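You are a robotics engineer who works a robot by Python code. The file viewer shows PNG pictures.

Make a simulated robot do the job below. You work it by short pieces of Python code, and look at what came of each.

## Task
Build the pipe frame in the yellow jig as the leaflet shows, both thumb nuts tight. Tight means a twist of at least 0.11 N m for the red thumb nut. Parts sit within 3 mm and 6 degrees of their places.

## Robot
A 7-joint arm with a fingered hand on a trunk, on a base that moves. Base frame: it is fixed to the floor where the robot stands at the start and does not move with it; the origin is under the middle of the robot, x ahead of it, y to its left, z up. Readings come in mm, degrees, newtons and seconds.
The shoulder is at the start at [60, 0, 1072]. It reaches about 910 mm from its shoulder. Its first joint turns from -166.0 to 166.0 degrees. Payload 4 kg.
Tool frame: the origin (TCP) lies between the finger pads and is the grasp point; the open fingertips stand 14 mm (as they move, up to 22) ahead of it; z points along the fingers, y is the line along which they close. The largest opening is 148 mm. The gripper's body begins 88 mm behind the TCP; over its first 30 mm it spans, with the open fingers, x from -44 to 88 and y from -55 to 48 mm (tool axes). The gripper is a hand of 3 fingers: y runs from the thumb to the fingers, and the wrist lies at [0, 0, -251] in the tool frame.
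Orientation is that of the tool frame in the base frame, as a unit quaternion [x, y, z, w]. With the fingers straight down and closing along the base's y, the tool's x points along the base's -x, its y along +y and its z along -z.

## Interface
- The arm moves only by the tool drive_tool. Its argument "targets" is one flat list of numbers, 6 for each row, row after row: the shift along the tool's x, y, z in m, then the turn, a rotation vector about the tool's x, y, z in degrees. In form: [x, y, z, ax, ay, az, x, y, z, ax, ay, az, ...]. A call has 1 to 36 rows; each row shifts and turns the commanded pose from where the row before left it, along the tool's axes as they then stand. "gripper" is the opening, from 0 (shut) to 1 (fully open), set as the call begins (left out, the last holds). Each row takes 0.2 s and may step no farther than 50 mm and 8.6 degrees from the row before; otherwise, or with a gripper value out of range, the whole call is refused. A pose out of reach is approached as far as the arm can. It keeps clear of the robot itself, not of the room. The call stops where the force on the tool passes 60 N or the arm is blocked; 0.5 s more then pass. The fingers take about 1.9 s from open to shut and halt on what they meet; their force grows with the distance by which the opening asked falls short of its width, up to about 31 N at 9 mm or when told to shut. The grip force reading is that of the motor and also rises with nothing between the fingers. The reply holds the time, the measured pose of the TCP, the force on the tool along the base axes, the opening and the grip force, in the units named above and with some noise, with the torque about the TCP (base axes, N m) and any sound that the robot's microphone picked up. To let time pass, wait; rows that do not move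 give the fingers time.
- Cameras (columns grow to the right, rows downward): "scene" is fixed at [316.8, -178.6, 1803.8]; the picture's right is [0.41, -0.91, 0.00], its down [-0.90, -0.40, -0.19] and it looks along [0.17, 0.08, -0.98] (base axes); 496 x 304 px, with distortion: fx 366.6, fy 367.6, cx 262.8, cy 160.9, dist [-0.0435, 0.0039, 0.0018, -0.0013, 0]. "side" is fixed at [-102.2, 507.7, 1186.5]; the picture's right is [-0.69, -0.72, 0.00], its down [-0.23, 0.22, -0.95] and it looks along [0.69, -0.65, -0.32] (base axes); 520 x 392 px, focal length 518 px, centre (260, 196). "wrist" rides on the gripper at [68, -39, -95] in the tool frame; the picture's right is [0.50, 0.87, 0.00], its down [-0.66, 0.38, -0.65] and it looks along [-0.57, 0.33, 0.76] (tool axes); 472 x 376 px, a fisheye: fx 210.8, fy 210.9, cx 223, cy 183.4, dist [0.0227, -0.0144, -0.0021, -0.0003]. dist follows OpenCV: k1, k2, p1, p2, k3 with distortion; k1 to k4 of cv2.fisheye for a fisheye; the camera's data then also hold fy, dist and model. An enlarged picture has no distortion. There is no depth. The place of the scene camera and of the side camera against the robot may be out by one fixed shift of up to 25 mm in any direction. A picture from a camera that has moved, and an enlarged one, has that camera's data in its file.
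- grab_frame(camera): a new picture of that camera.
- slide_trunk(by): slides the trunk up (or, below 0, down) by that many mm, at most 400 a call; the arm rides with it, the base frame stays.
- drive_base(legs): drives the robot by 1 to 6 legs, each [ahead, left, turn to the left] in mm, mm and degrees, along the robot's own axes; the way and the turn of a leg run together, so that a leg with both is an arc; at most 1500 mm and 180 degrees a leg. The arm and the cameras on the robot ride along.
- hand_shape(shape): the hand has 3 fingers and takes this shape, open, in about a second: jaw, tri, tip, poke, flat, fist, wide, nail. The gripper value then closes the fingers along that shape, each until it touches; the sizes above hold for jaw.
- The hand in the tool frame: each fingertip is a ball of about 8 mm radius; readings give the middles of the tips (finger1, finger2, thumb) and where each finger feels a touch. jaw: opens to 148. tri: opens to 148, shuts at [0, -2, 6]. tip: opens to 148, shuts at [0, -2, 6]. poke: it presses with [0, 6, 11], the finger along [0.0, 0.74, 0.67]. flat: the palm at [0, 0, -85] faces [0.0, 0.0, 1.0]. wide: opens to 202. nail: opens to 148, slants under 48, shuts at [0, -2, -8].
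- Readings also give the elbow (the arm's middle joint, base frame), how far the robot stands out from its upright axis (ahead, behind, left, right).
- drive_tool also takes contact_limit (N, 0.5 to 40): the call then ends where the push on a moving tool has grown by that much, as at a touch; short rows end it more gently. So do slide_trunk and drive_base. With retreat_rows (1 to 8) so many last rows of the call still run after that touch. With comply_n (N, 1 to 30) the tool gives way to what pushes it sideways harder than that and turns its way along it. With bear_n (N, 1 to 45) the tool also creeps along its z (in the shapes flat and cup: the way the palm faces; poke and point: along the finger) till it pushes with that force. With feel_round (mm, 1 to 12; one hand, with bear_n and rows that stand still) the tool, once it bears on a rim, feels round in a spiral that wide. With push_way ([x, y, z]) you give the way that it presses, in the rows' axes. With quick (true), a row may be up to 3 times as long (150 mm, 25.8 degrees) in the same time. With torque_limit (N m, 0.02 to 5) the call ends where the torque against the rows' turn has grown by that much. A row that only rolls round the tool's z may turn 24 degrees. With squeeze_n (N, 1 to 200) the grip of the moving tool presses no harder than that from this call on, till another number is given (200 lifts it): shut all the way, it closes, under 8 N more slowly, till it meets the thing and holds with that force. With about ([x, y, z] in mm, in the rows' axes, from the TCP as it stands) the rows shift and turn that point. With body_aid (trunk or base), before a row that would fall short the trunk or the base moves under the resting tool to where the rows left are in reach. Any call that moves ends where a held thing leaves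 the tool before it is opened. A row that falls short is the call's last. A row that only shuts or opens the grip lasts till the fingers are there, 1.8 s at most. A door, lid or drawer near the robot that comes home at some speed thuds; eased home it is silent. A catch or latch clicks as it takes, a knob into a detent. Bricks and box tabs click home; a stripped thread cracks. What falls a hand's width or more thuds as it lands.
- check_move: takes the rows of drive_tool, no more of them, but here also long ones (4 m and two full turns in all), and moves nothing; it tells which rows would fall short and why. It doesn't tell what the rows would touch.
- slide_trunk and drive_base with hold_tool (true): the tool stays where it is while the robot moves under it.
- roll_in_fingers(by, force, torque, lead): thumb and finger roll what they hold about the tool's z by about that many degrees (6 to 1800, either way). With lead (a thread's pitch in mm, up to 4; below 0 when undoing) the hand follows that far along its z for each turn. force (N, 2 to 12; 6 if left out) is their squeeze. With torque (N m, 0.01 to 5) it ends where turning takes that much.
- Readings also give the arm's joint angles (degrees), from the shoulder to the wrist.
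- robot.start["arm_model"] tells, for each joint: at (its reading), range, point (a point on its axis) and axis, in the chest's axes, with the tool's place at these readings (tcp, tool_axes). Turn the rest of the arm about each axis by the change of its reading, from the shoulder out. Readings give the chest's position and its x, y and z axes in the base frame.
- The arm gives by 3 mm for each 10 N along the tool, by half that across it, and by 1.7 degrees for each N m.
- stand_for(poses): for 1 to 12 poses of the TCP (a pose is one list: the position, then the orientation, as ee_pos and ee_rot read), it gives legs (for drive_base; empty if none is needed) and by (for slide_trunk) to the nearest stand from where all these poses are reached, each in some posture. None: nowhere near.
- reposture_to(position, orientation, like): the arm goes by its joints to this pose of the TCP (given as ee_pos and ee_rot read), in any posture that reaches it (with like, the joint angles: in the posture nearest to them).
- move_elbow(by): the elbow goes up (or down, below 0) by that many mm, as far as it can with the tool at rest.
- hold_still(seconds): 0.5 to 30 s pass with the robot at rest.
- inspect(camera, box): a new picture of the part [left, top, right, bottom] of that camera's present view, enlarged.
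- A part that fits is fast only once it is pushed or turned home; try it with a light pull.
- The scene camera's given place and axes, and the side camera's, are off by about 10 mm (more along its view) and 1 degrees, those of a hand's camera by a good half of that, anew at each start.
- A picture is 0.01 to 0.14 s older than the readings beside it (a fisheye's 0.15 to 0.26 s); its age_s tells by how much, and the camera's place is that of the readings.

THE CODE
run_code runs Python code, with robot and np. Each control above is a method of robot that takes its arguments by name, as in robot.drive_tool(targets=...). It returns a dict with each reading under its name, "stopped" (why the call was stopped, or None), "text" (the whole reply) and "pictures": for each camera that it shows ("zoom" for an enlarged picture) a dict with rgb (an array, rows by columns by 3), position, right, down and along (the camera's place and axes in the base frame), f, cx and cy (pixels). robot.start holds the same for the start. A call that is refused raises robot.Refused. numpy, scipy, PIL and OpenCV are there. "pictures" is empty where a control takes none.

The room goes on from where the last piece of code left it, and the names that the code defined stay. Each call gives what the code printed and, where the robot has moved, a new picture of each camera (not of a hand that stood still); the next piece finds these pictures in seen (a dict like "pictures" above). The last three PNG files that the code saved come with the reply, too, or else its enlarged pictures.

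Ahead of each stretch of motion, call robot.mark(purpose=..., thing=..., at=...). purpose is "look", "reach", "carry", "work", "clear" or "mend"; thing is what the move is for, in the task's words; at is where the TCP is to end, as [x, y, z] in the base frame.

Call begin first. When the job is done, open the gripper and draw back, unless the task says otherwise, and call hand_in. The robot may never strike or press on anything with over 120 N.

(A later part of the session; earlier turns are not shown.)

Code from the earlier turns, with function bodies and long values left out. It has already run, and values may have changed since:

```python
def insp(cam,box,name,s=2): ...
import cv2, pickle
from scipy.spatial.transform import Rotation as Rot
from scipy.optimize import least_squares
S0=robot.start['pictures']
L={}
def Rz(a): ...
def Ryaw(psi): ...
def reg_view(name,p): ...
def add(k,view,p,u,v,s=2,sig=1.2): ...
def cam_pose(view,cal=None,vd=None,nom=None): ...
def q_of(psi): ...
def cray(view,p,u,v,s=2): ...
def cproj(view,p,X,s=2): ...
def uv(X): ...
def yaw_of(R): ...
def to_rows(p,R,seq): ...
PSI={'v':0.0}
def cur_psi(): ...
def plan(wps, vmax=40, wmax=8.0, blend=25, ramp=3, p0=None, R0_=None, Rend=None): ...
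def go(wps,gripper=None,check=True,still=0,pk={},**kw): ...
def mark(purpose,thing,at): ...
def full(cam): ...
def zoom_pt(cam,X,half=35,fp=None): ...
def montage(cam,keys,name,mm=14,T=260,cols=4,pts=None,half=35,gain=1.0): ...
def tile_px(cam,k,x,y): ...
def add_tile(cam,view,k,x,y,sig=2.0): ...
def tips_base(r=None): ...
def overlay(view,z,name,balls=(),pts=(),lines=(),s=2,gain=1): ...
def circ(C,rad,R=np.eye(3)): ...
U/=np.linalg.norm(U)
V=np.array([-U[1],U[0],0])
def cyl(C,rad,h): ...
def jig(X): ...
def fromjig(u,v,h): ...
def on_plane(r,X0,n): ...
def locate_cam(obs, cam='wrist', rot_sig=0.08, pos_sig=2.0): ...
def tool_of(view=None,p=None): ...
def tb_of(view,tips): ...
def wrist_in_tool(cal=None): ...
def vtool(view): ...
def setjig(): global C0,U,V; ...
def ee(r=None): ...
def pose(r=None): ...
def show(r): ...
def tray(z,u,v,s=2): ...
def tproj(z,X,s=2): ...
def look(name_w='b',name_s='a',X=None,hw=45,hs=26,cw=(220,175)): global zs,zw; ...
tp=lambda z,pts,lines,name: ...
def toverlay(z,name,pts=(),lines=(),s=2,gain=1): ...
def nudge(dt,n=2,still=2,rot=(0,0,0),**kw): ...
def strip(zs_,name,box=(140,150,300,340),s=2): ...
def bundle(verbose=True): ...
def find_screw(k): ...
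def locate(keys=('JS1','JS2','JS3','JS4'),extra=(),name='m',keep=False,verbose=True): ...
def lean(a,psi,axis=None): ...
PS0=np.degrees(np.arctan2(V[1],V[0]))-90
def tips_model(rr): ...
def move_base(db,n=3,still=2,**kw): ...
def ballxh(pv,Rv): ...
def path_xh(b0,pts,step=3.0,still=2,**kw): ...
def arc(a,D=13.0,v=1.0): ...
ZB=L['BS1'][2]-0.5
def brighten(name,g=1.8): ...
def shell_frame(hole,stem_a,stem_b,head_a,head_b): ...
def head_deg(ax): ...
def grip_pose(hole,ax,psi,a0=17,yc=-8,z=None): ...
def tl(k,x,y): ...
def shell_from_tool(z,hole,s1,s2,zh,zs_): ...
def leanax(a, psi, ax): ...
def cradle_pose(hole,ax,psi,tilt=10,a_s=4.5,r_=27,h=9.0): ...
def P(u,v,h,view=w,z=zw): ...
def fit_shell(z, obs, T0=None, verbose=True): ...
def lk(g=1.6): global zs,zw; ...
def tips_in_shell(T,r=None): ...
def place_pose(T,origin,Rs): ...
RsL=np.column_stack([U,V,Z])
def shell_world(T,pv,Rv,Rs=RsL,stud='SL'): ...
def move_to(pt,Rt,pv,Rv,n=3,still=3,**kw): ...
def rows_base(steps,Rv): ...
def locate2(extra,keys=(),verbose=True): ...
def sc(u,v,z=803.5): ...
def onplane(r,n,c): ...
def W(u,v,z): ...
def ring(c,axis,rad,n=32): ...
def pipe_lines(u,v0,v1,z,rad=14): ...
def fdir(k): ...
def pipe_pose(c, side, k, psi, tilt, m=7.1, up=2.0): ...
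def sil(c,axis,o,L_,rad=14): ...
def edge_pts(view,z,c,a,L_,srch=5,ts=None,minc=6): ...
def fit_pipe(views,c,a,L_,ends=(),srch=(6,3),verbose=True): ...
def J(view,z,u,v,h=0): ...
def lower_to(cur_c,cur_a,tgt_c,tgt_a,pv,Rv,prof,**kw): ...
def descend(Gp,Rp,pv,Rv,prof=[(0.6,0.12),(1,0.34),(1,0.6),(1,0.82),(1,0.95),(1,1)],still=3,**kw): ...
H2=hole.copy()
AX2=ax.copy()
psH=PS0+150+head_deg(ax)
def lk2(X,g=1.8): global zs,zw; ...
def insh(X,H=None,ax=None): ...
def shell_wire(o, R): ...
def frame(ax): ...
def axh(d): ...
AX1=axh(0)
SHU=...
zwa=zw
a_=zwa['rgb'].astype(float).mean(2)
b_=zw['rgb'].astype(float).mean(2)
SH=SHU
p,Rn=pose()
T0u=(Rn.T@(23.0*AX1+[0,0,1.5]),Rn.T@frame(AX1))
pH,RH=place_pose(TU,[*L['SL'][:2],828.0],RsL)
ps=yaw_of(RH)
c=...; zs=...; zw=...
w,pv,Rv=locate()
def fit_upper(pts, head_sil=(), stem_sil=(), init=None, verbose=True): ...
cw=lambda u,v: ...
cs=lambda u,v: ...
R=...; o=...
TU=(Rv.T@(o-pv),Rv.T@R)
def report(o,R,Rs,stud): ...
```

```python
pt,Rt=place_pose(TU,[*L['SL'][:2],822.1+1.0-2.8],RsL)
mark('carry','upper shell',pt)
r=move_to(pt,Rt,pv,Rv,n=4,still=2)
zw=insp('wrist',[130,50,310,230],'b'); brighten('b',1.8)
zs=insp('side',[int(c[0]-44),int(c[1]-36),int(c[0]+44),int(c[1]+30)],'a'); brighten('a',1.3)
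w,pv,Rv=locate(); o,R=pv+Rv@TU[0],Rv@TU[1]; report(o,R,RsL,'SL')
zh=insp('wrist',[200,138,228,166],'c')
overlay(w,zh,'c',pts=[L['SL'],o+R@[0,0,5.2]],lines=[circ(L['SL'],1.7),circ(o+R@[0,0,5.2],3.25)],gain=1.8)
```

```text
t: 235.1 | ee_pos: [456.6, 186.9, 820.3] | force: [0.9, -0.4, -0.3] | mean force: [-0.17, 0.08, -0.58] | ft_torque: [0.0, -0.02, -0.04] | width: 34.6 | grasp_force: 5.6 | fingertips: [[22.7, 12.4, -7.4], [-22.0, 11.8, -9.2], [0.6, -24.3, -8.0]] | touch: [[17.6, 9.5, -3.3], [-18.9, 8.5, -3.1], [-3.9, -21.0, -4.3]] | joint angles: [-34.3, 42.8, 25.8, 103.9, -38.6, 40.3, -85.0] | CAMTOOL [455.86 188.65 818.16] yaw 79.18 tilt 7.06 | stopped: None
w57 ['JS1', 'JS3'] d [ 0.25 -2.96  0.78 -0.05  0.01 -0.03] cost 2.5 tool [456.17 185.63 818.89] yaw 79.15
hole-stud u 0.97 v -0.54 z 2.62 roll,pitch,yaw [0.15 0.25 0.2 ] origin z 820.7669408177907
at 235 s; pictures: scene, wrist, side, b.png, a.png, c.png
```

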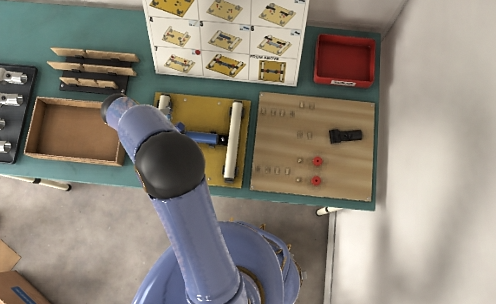

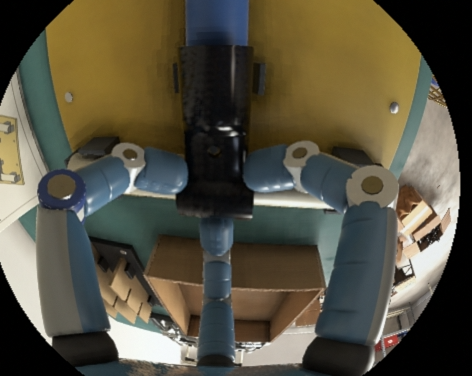

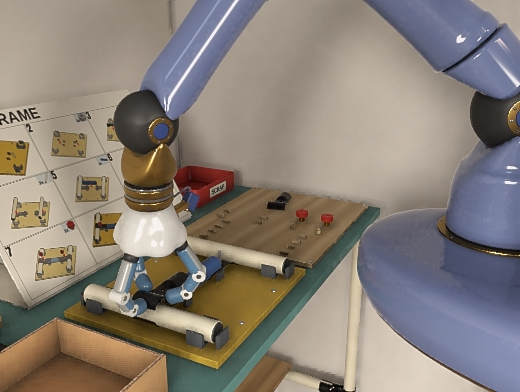

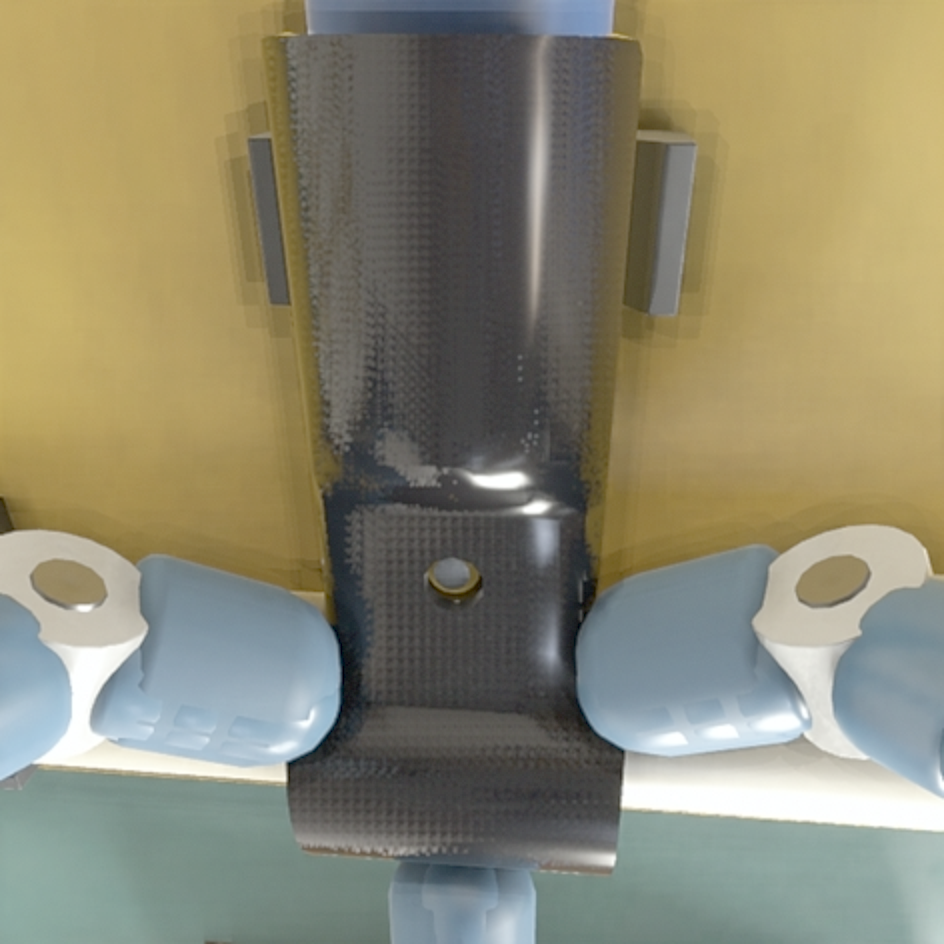

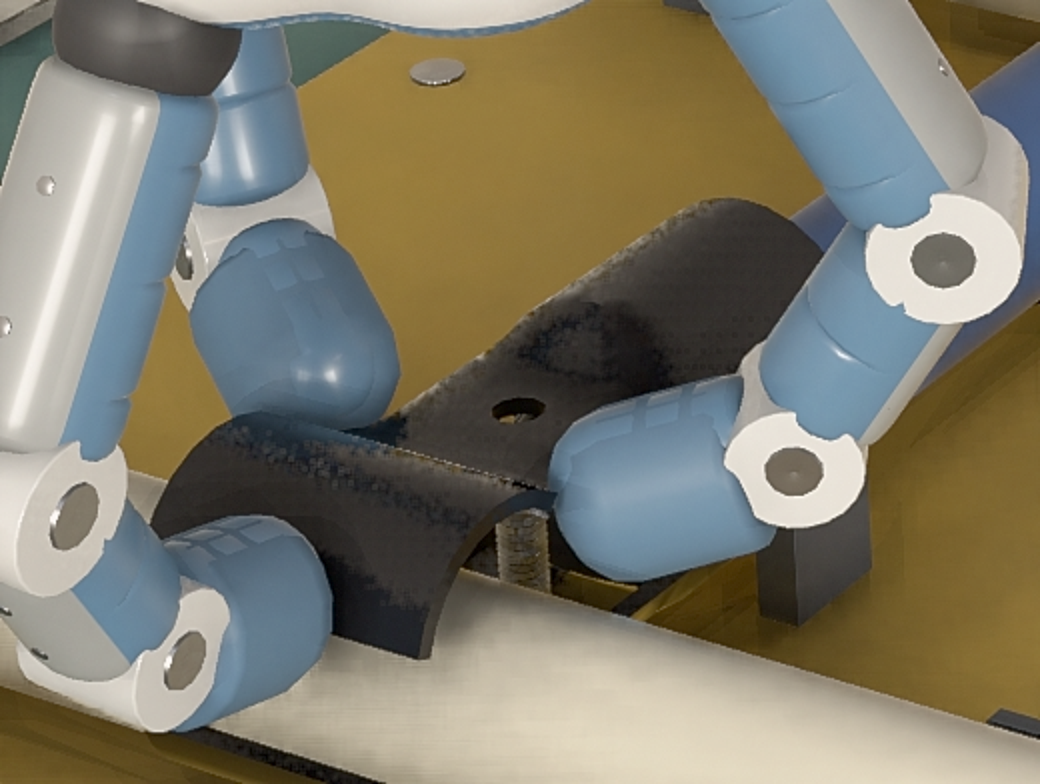

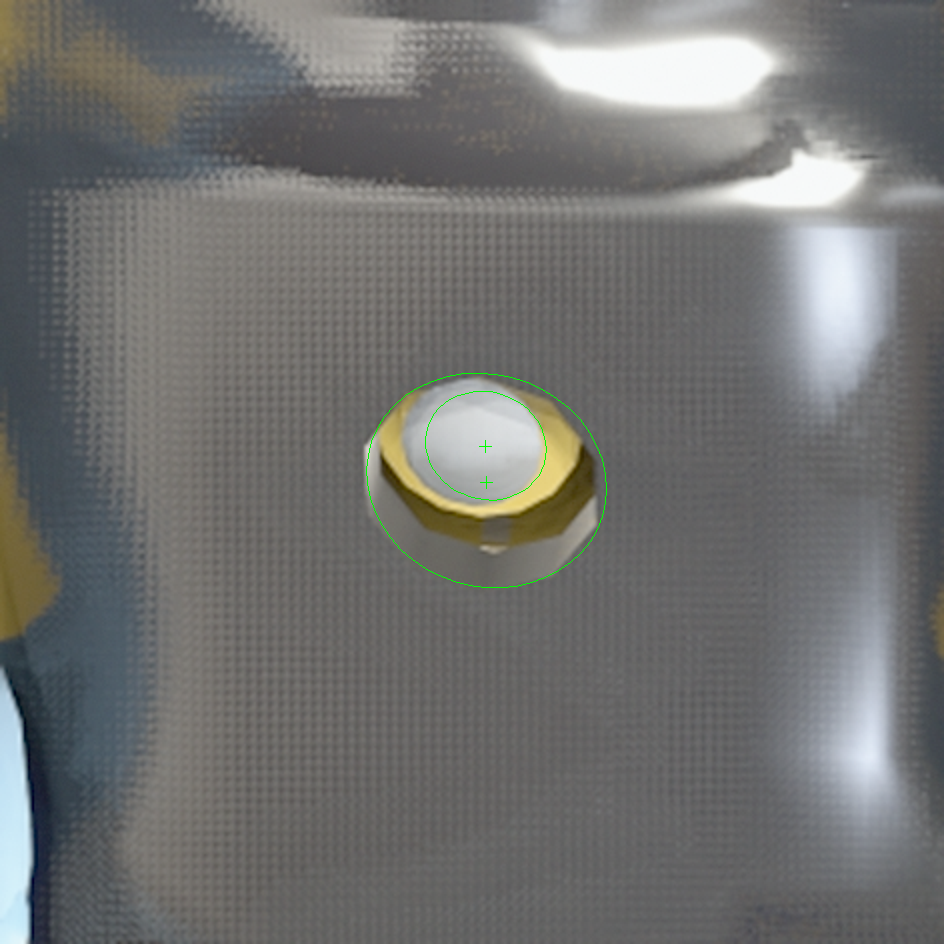

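```python
corr=-0.7*U+0.5*V
mark('carry','upper shell',pv+corr+[0,0,-10])
steps=[corr+[0,0,-0.6],[0,0,-1.4],[0,0,-2],[0,0,-2.3],[0,0,-2],[0,0,-1.2],[0,0,0],[0,0,0]]
r=show(robot.drive_tool(targets=rows_base(steps,Rv),contact_limit=3))
zw=insp('wrist',[130,50,310,230],'b'); brighten('b',1.8)
zs=insp('side',[int(c[0]-44),int(c[1]-36),int(c[0]+44),int(c[1]+30)],'a'); brighten('a',1.3)
w,pv,Rv=locate(); o,R=pv+Rv@TU[0],Rv@TU[1]; report(o,R,RsL,'SL')
```

```text
t: 236.8 | ee_pos: [458.9, 188.4, 809.2] | force: [0.9, -0.2, -0.5] | mean force: [-0.05, -0.12, -0.57] | ft_torque: [0.01, 0.05, 0.02] | width: 35.5 | grasp_force: 5.7 | fingertips: [[21.8, 12.3, -9.4], [-23.4, 12.8, -8.3], [0.5, -25.9, -9.0]] | touch: [[16.4, 10.1, -4.2], [-19.1, 8.8, -3.5], [-2.1, -20.3, -3.0]] | joint angles: [-34.8, 44.1, 25.1, 103.6, -39.4, 39.4, -84.4] | CAMTOOL [458.38 187.4  807.83] yaw 79.09 tilt 7.13 | stopped: None
w58 ['JS1', 'JS3'] d [-0.69 -1.06  1.1  -0.01 -0.11  0.04] cost 1.5 tool [457.49 186.27 808.89] yaw 79.19
hole-stud u 0.80 v 0.92 z -7.34 roll,pitch,yaw [0.11 0.16 0.24] origin z 810.801104970206
at 237 s; pictures: scene, wrist, side, b.png, a.png
```

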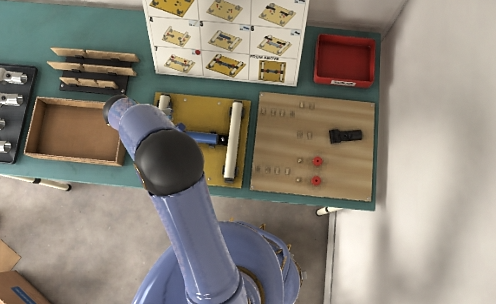

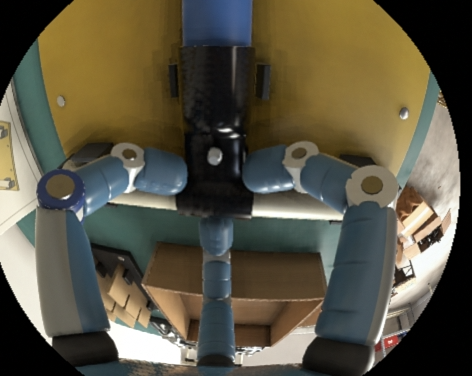

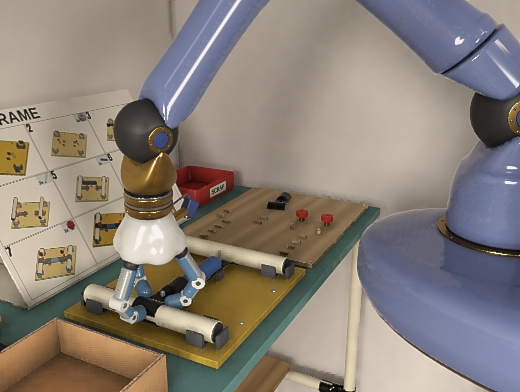

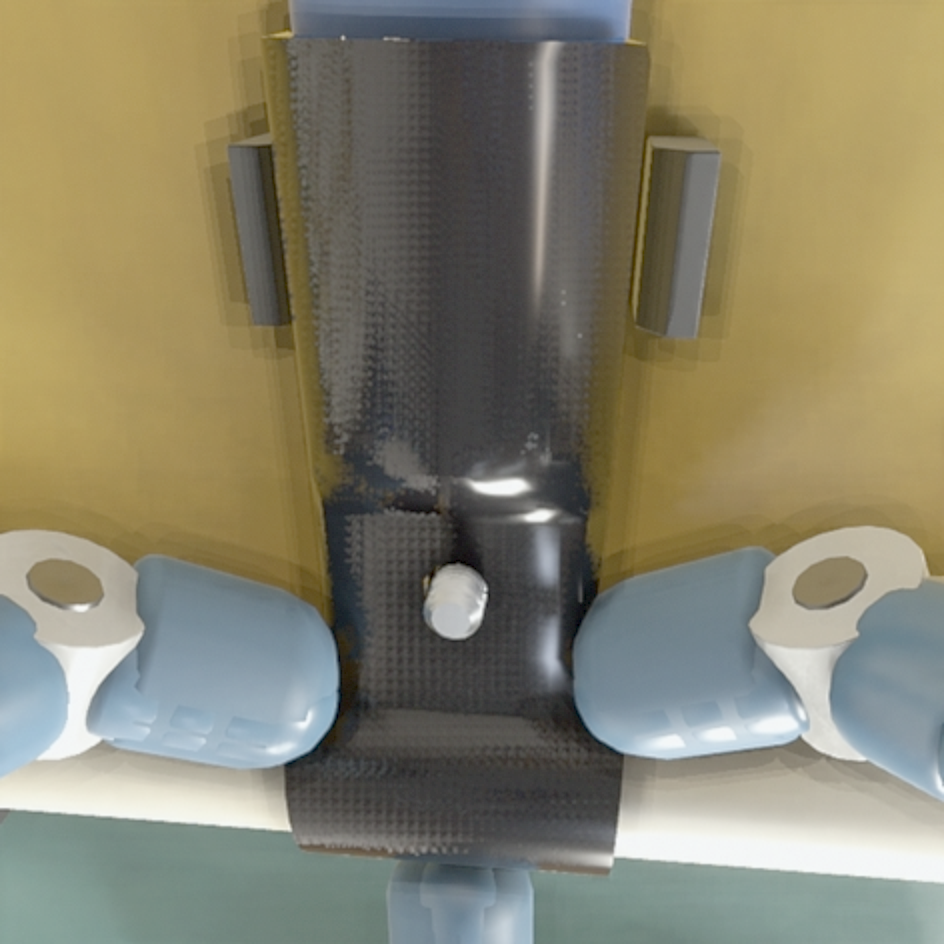

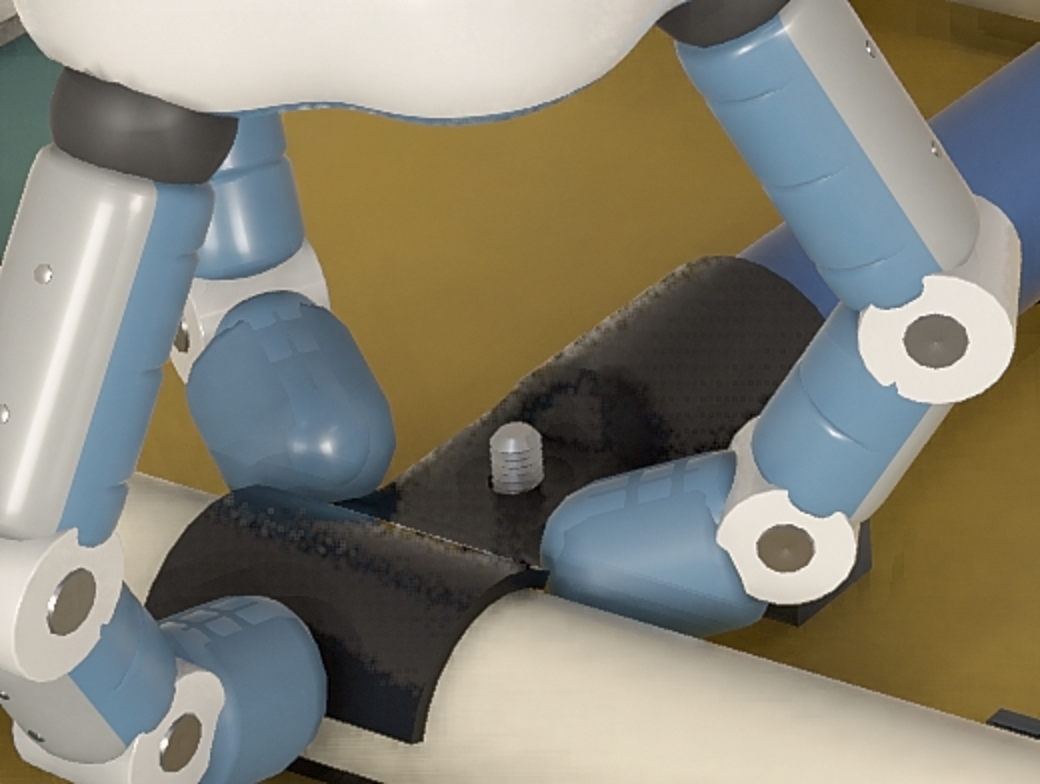

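```python
mark('clear','upper shell',pv+[0,0,35])
r=show(robot.drive_tool(targets=rows_base([[0,0,-0.3]],Rv)))
r=show(robot.drive_tool(targets=[0.0]*6,gripper=43/148))
p,_=pose(); PSI['v']=79.1
G2=np.r_[(H2-24.0*AX2)[:2],ZB]
mark('reach','second upper shell',G2+[0,0,14])
r=go([(p+[0,0,38],79.1),(G2+[0,0,52],psH),(G2+[0,0,14],psH)],still=3,pk=dict(vmax=42,blend=20,ramp=4))
lk2(H2-15*AX2)
montage('wrist',['BS1','BS3','N1','H2'],'m',mm=12,gain=1.4);
c=cproj('side',S0['side'],L['SL'],s=1).round().astype(int)
zs=insp('side',[int(c[0]-44),int(c[1]-30),int(c[0]+44),int(c[1]+36)],'a'); brighten('a',1.3)
```

```text
t: 237.4 | ee_pos: [457.5, 186.7, 809.4] | force: [0.9, -0.9, -0.5] | ft_torque: [-0.02, 0.01, 0.01] | width: 35.5 | grasp_force: 5.1 | fingertips: [[21.8, 12.3, -9.4], [-23.4, 12.8, -8.3], [0.5, -25.9, -9.0]] | touch: [[17.1, 10.0, -4.2], [-19.4, 7.8, -4.2], [-1.9, -19.5, -2.8]] | joint angles: [-34.9, 44.1, 25.0, 103.7, -39.5, 39.2, -84.2] | CAMTOOL [457.91 188.16 807.96] yaw 79.14 tilt 7.06 | stopped: None
t: 238.6 | ee_pos: [457.3, 186.7, 809.5] | force: [0.1, 0.0, 0.2] | mean force: [0.17, 0.25, 0.16] | ft_torque: [0.01, -0.04, 0.01] | width: 42.0 | grasp_force: 0.1 | fingertips: [[25.4, 13.7, -8.0], [-25.2, 14.1, -7.7], [-0.4, -29.1, -8.0]] | joint angles: [-34.9, 44.1, 25.0, 103.7, -39.4, 39.3, -84.2] | CAMTOOL [457.71 188.11 808.03] yaw 79.13 tilt 7.06 | stopped: None
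20 rows
t: 242.7 | ee_pos: [658.5, -268.9, 804.3] | force: [-0.4, -0.2, -0.2] | mean force: [-0.01, -0.28, -0.02] | ft_torque: [0.0, -0.01, -0.02] | width: 42.4 | grasp_force: 0.1 | fingertips: [[24.6, 14.7, -8.3], [-24.5, 15.2, -7.5], [-0.4, -29.1, -8.0]] | joint angles: [33.2, 52.6, 33.9, 92.0, -37.4, 46.9, -163.1] | CAMTOOL [ 657.88 -268.97  802.27] yaw 89.57 tilt 0.29 | stopped: None
at 243 s; pictures: scene, wrist, side, b.png, m.png, a.png
```

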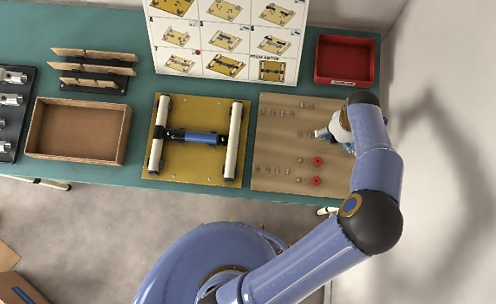

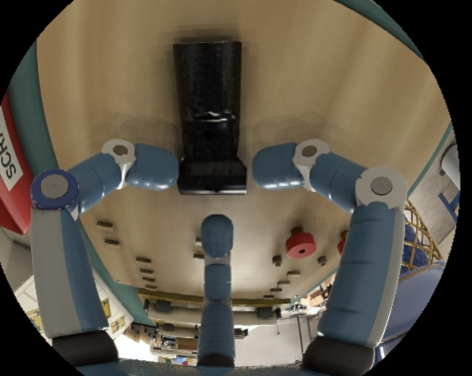

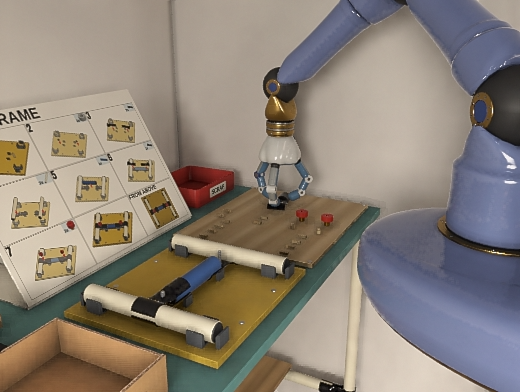

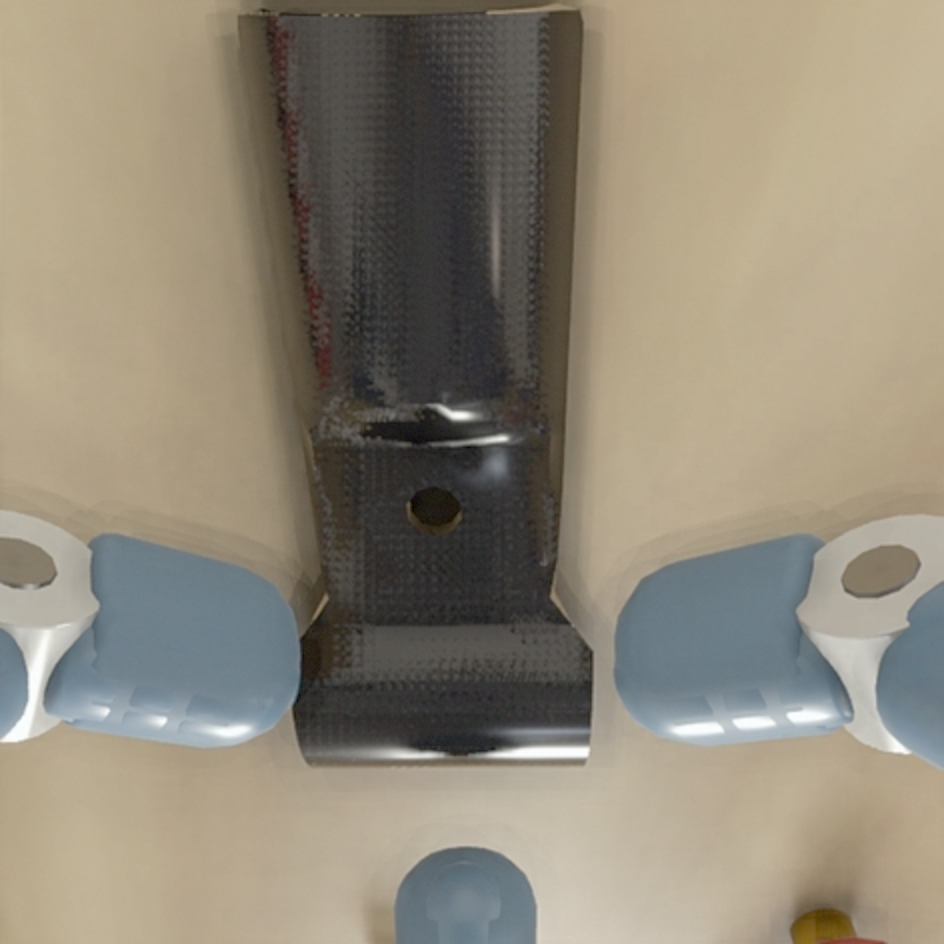

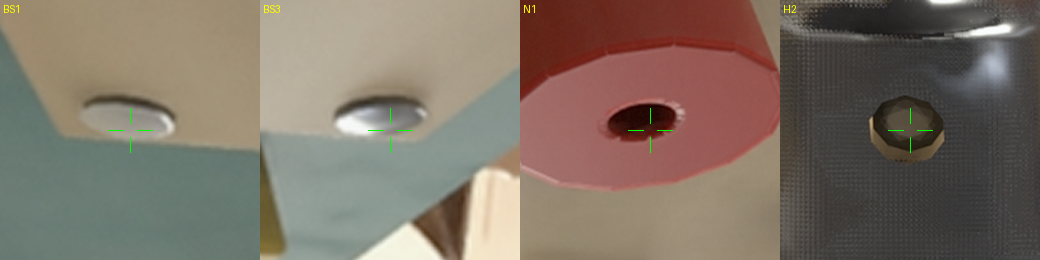

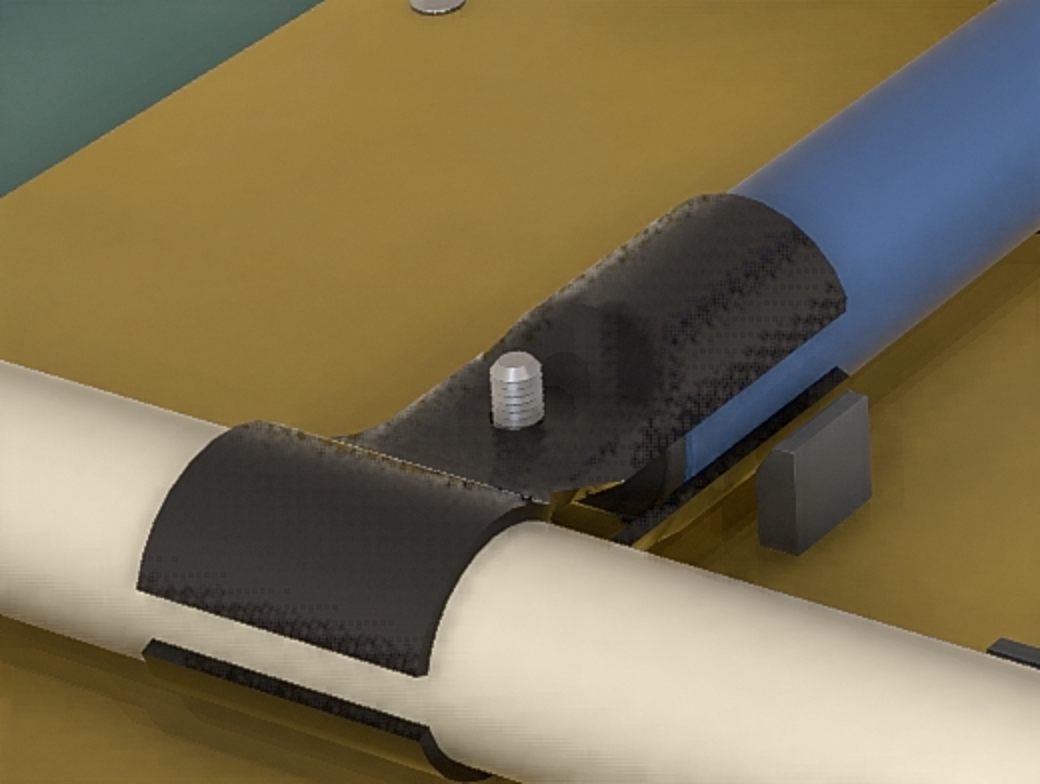

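```python
ex=[tl('BS1',127,119),tl('BS3',121,118),tl('N1',122,121),tl('H2',127,129)]
w,pv,Rv=locate2(ex); print('tcp',insh(pv),'yaw err',yaw_of(Rv)-psH)
Gt=np.r_[(H2-23.3*AX2)[:2],ZB+2.0]
mark('reach','second upper shell',Gt-[0,0,4])
r=descend(Gt,Ryaw(psH),pv,Rv,prof=[(0.7,0.15),(1,0.45),(1,0.8),(1,1)],still=1)
lk2(H2-15*AX2)
montage('wrist',['BS1','BS3','N1','H2'],'m',mm=12,gain=1.4);
```

```text
w59 ['BS1', 'BS3', 'N1', 'H2'] d [ 0.01 -0.41  0.72  0.06 -0.06  0.  ] cost 1.4 tool [ 657.75 -269.36  803.06] yaw 89.61
tcp [-23.9  -2.7  15.4] yaw err -0.3427302901461502
t: 243.8 | ee_pos: [662.6, -268.9, 790.7] | force: [0.7, -0.6, -1.0] | ft_torque: [-0.01, 0.02, -0.01] | width: 42.4 | grasp_force: 0.1 | fingertips: [[24.6, 14.7, -8.3], [-24.5, 15.2, -7.5], [-0.4, -29.1, -8.0]] | joint angles: [32.2, 54.6, 33.1, 90.7, -38.2, 46.7, -163.1] | CAMTOOL [ 661.46 -267.14  789.58] yaw 90.00 tilt 0.30 | stopped: None
at 244 s; pictures: scene, wrist, side, b.png, a.png, m.png
```

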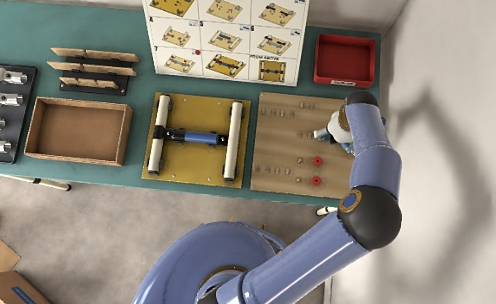

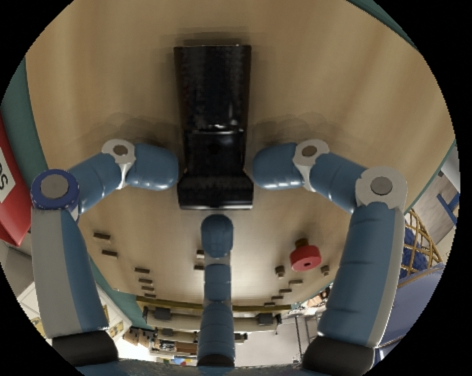

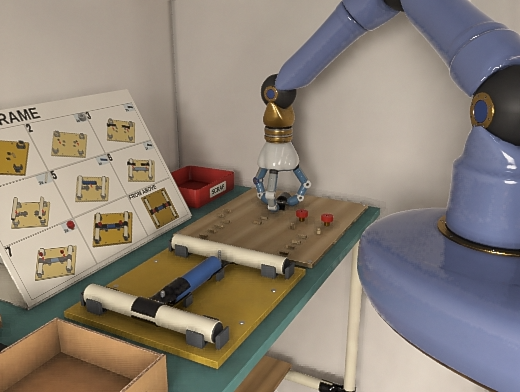

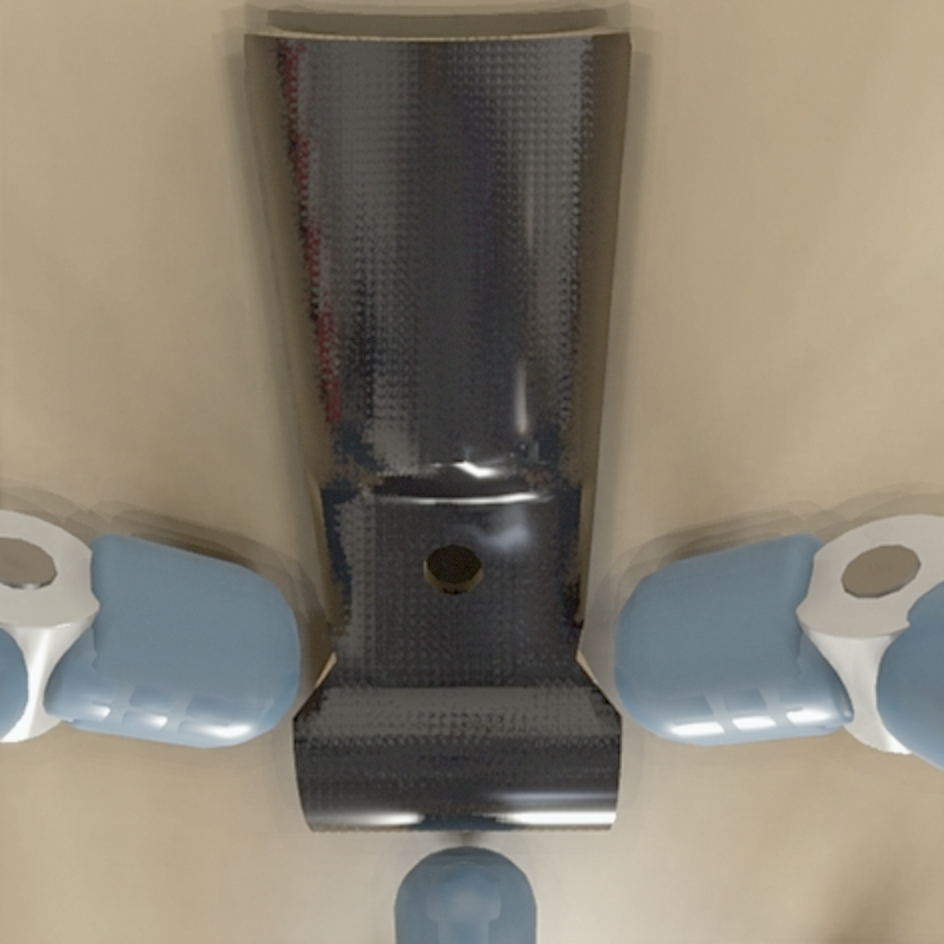

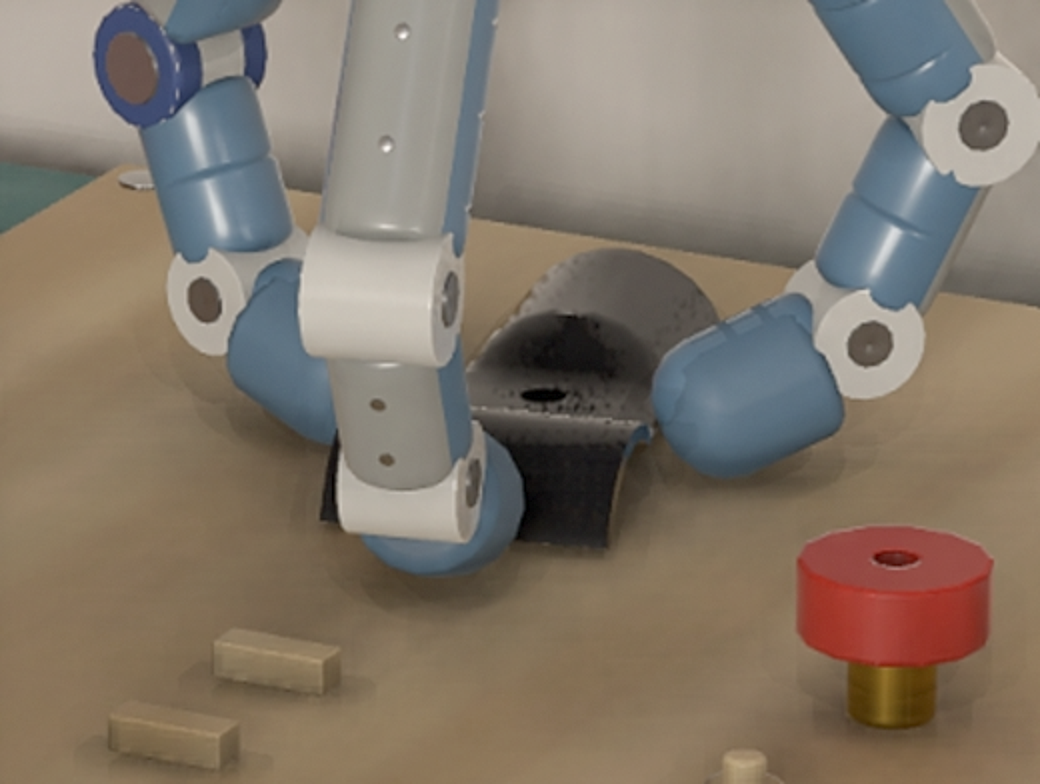

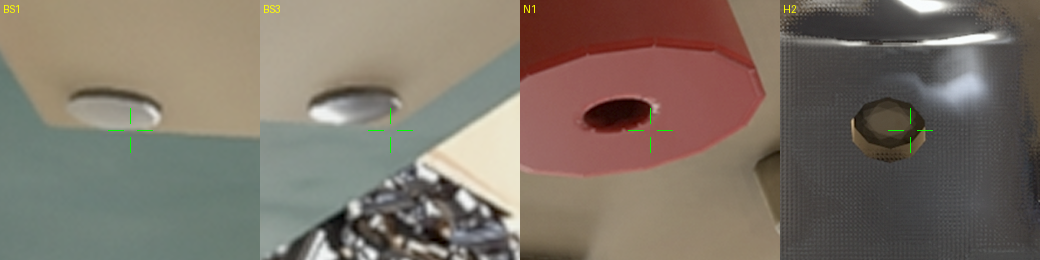

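```python
r=show(robot.drive_tool(targets=[0.0]*6*7,bear_n=3))
if r['force'][2]<1.8: r=show(robot.drive_tool(targets=[0.0]*6*3,bear_n=3))
r=show(robot.drive_tool(targets=[0.0]*6*4,bear_n=3,gripper=24/148,squeeze_n=5))
if 3.5<r['grasp_force'] and 33<r['width']<39:
    mark('carry','second upper shell',pose()[0]+[0,0,10])
    r=move_base([0,0,10],n=3,still=2)
lk2(H2-15*AX2+[0,0,5])
montage('wrist',['BS1','BS3','N1','BS4'],'m',mm=12,gain=1.4);
```

```text
t: 245.7 | ee_pos: [660.2, -269.1, 788.7] | force: [0.2, -0.1, 3.3] | mean force: [0.17, 0.22, 1.68] | ft_torque: [-0.02, 0.08, -0.05] | width: 42.9 | grasp_force: 0.0 | fingertips: [[24.9, 14.3, -8.4], [-24.5, 14.0, -8.1], [-0.8, -30.1, -8.5]] | touch: [[20.7, 12.4, -0.6], [-21.4, 10.7, 0.1], -] | joint angles: [32.1, 54.9, 32.9, 90.7, -38.4, 46.3, -163.0] | CAMTOOL [ 658.35 -268.44  786.09] yaw 89.97 tilt 0.33 | stopped: None
t: 246.7 | ee_pos: [660.0, -268.7, 788.5] | force: [-0.2, 0.7, 2.8] | mean force: [0.05, 0.26, 3.65] | ft_torque: [0.08, 0.0, 0.03] | width: 35.9 | grasp_force: 4.8 | fingertips: [[22.6, 12.2, -10.1], [-23.6, 13.5, -9.0], [0.0, -25.0, -8.8]] | touch: [[18.1, 11.7, -4.0], [-18.8, 10.3, -2.8], [0.3, -21.6, -3.8]] | joint angles: [32.1, 54.9, 32.9, 90.7, -38.4, 46.3, -163.0] | CAMTOOL [ 658.19 -268.11  785.93] yaw 90.00 tilt 0.31 | stopped: None
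t: 247.8 | ee_pos: [660.9, -268.4, 795.2] | force: [-0.4, 0.3, -1.6] | mean force: [0.01, -0.14, -0.41] | ft_torque: [0.0, 0.02, 0.0] | width: 35.1 | grasp_force: 4.8 | fingertips: [[20.9, 12.2, -9.1], [-23.4, 13.4, -8.3], [0.0, -25.0, -8.8]] | touch: [[17.5, 10.5, -4.6], [-18.7, 9.3, -3.9], [-2.9, -19.7, -4.8]] | joint angles: [32.5, 54.0, 33.5, 90.9, -37.9, 47.1, -163.3] | CAMTOOL [ 660.25 -268.19  794.23] yaw 90.07 tilt 0.21 | stopped: None
at 248 s; pictures: scene, wrist, side, b.png, a.png, m.png
```

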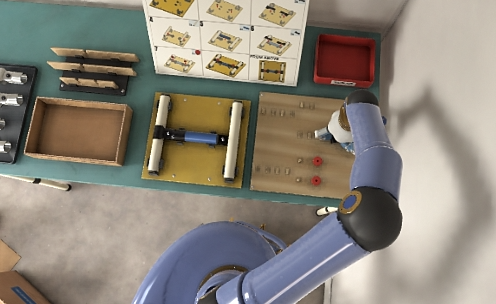

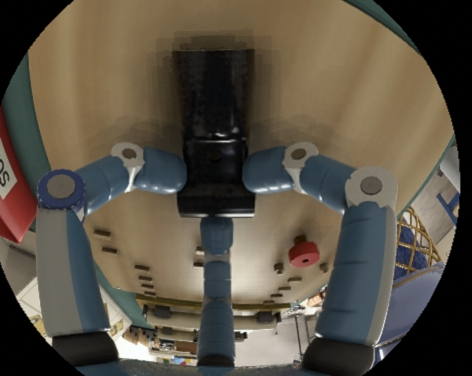

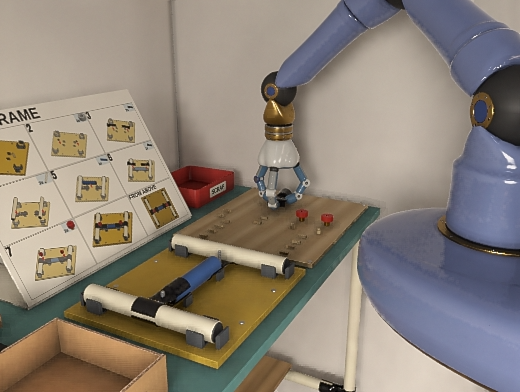

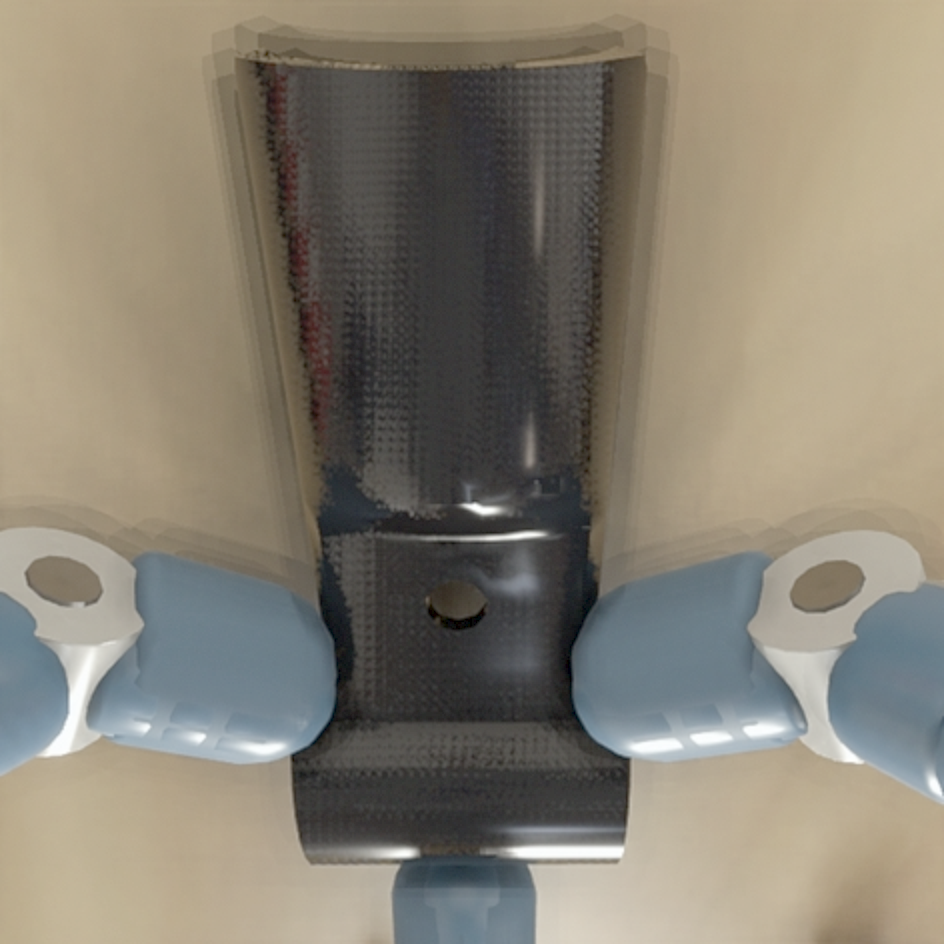

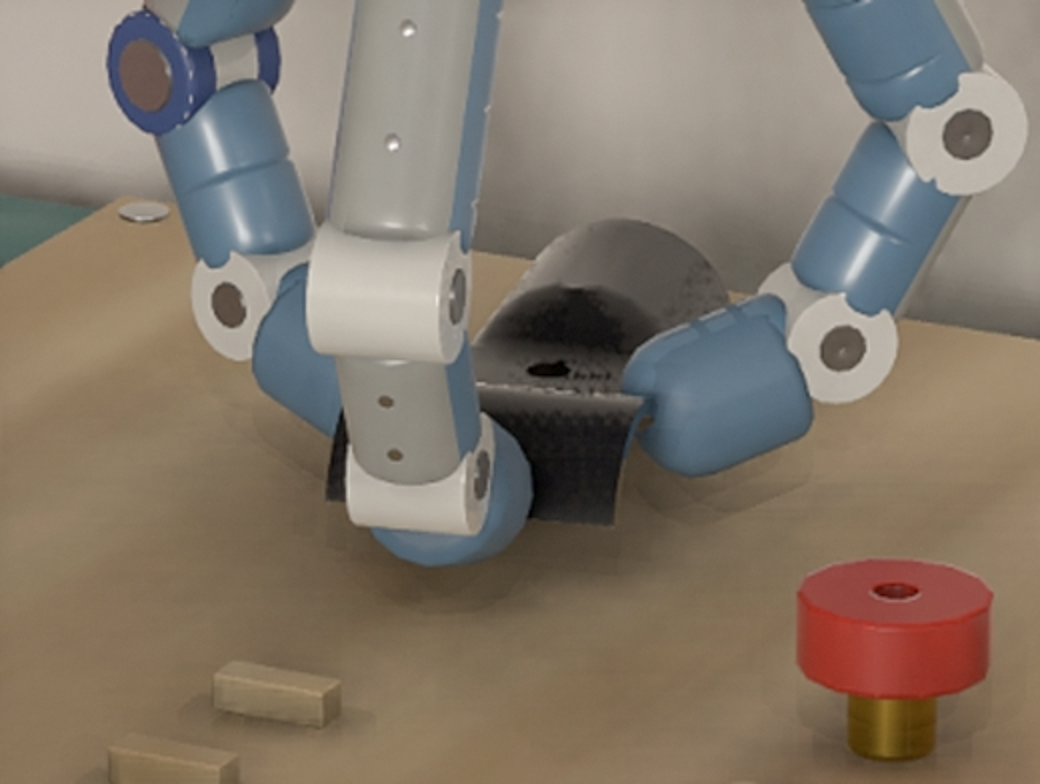

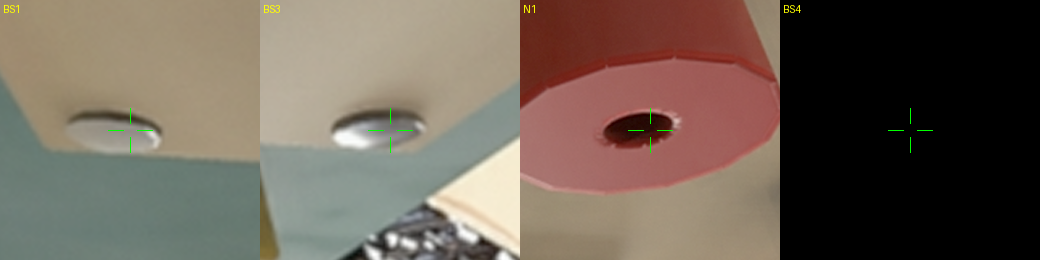

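```python
p,_=pose(); PSI['v']=90.07
psR=PS0-30
mid=W(300,515,830)
mark('carry','second upper shell',mid)
r=go([(np.r_[p[:2]-3*U[:2],824],85),(mid,psR)],still=1,pk=dict(vmax=20,wmax=7.0,blend=14,ramp=4))
zw=insp('wrist',[130,50,310,230],'b'); brighten('b',1.8)
c=cproj('side',S0['side'],mid-20*U,s=1).round().astype(int)
zs=insp('side',[int(c[0]-40),int(c[1]-30),int(c[0]+40),int(c[1]+30)],'a'); brighten('a',1.3)
```

```text
32 rows
t: 254.6 | ee_pos: [584.7, -115.6, 832.9] | force: [-0.3, 0.1, -0.6] | ft_torque: [-0.03, -0.02, -0.04] | width: 35.2 | grasp_force: 4.5 | fingertips: [[21.2, 11.8, -7.7], [-23.2, 12.8, -9.1], [-0.2, -25.8, -8.1]] | touch: [[16.3, 11.5, -4.2], [-18.2, 11.3, -3.6], [-1.1, -19.7, -4.9]] | joint angles: [-16.2, 35.2, -9.5, 110.7, 9.3, 34.9, 11.7] | CAMTOOL [ 583.87 -116.61  830.67] yaw -100.95 tilt 0.21 | stopped: None
at 255 s; pictures: scene, wrist, side, b.png, a.png
```

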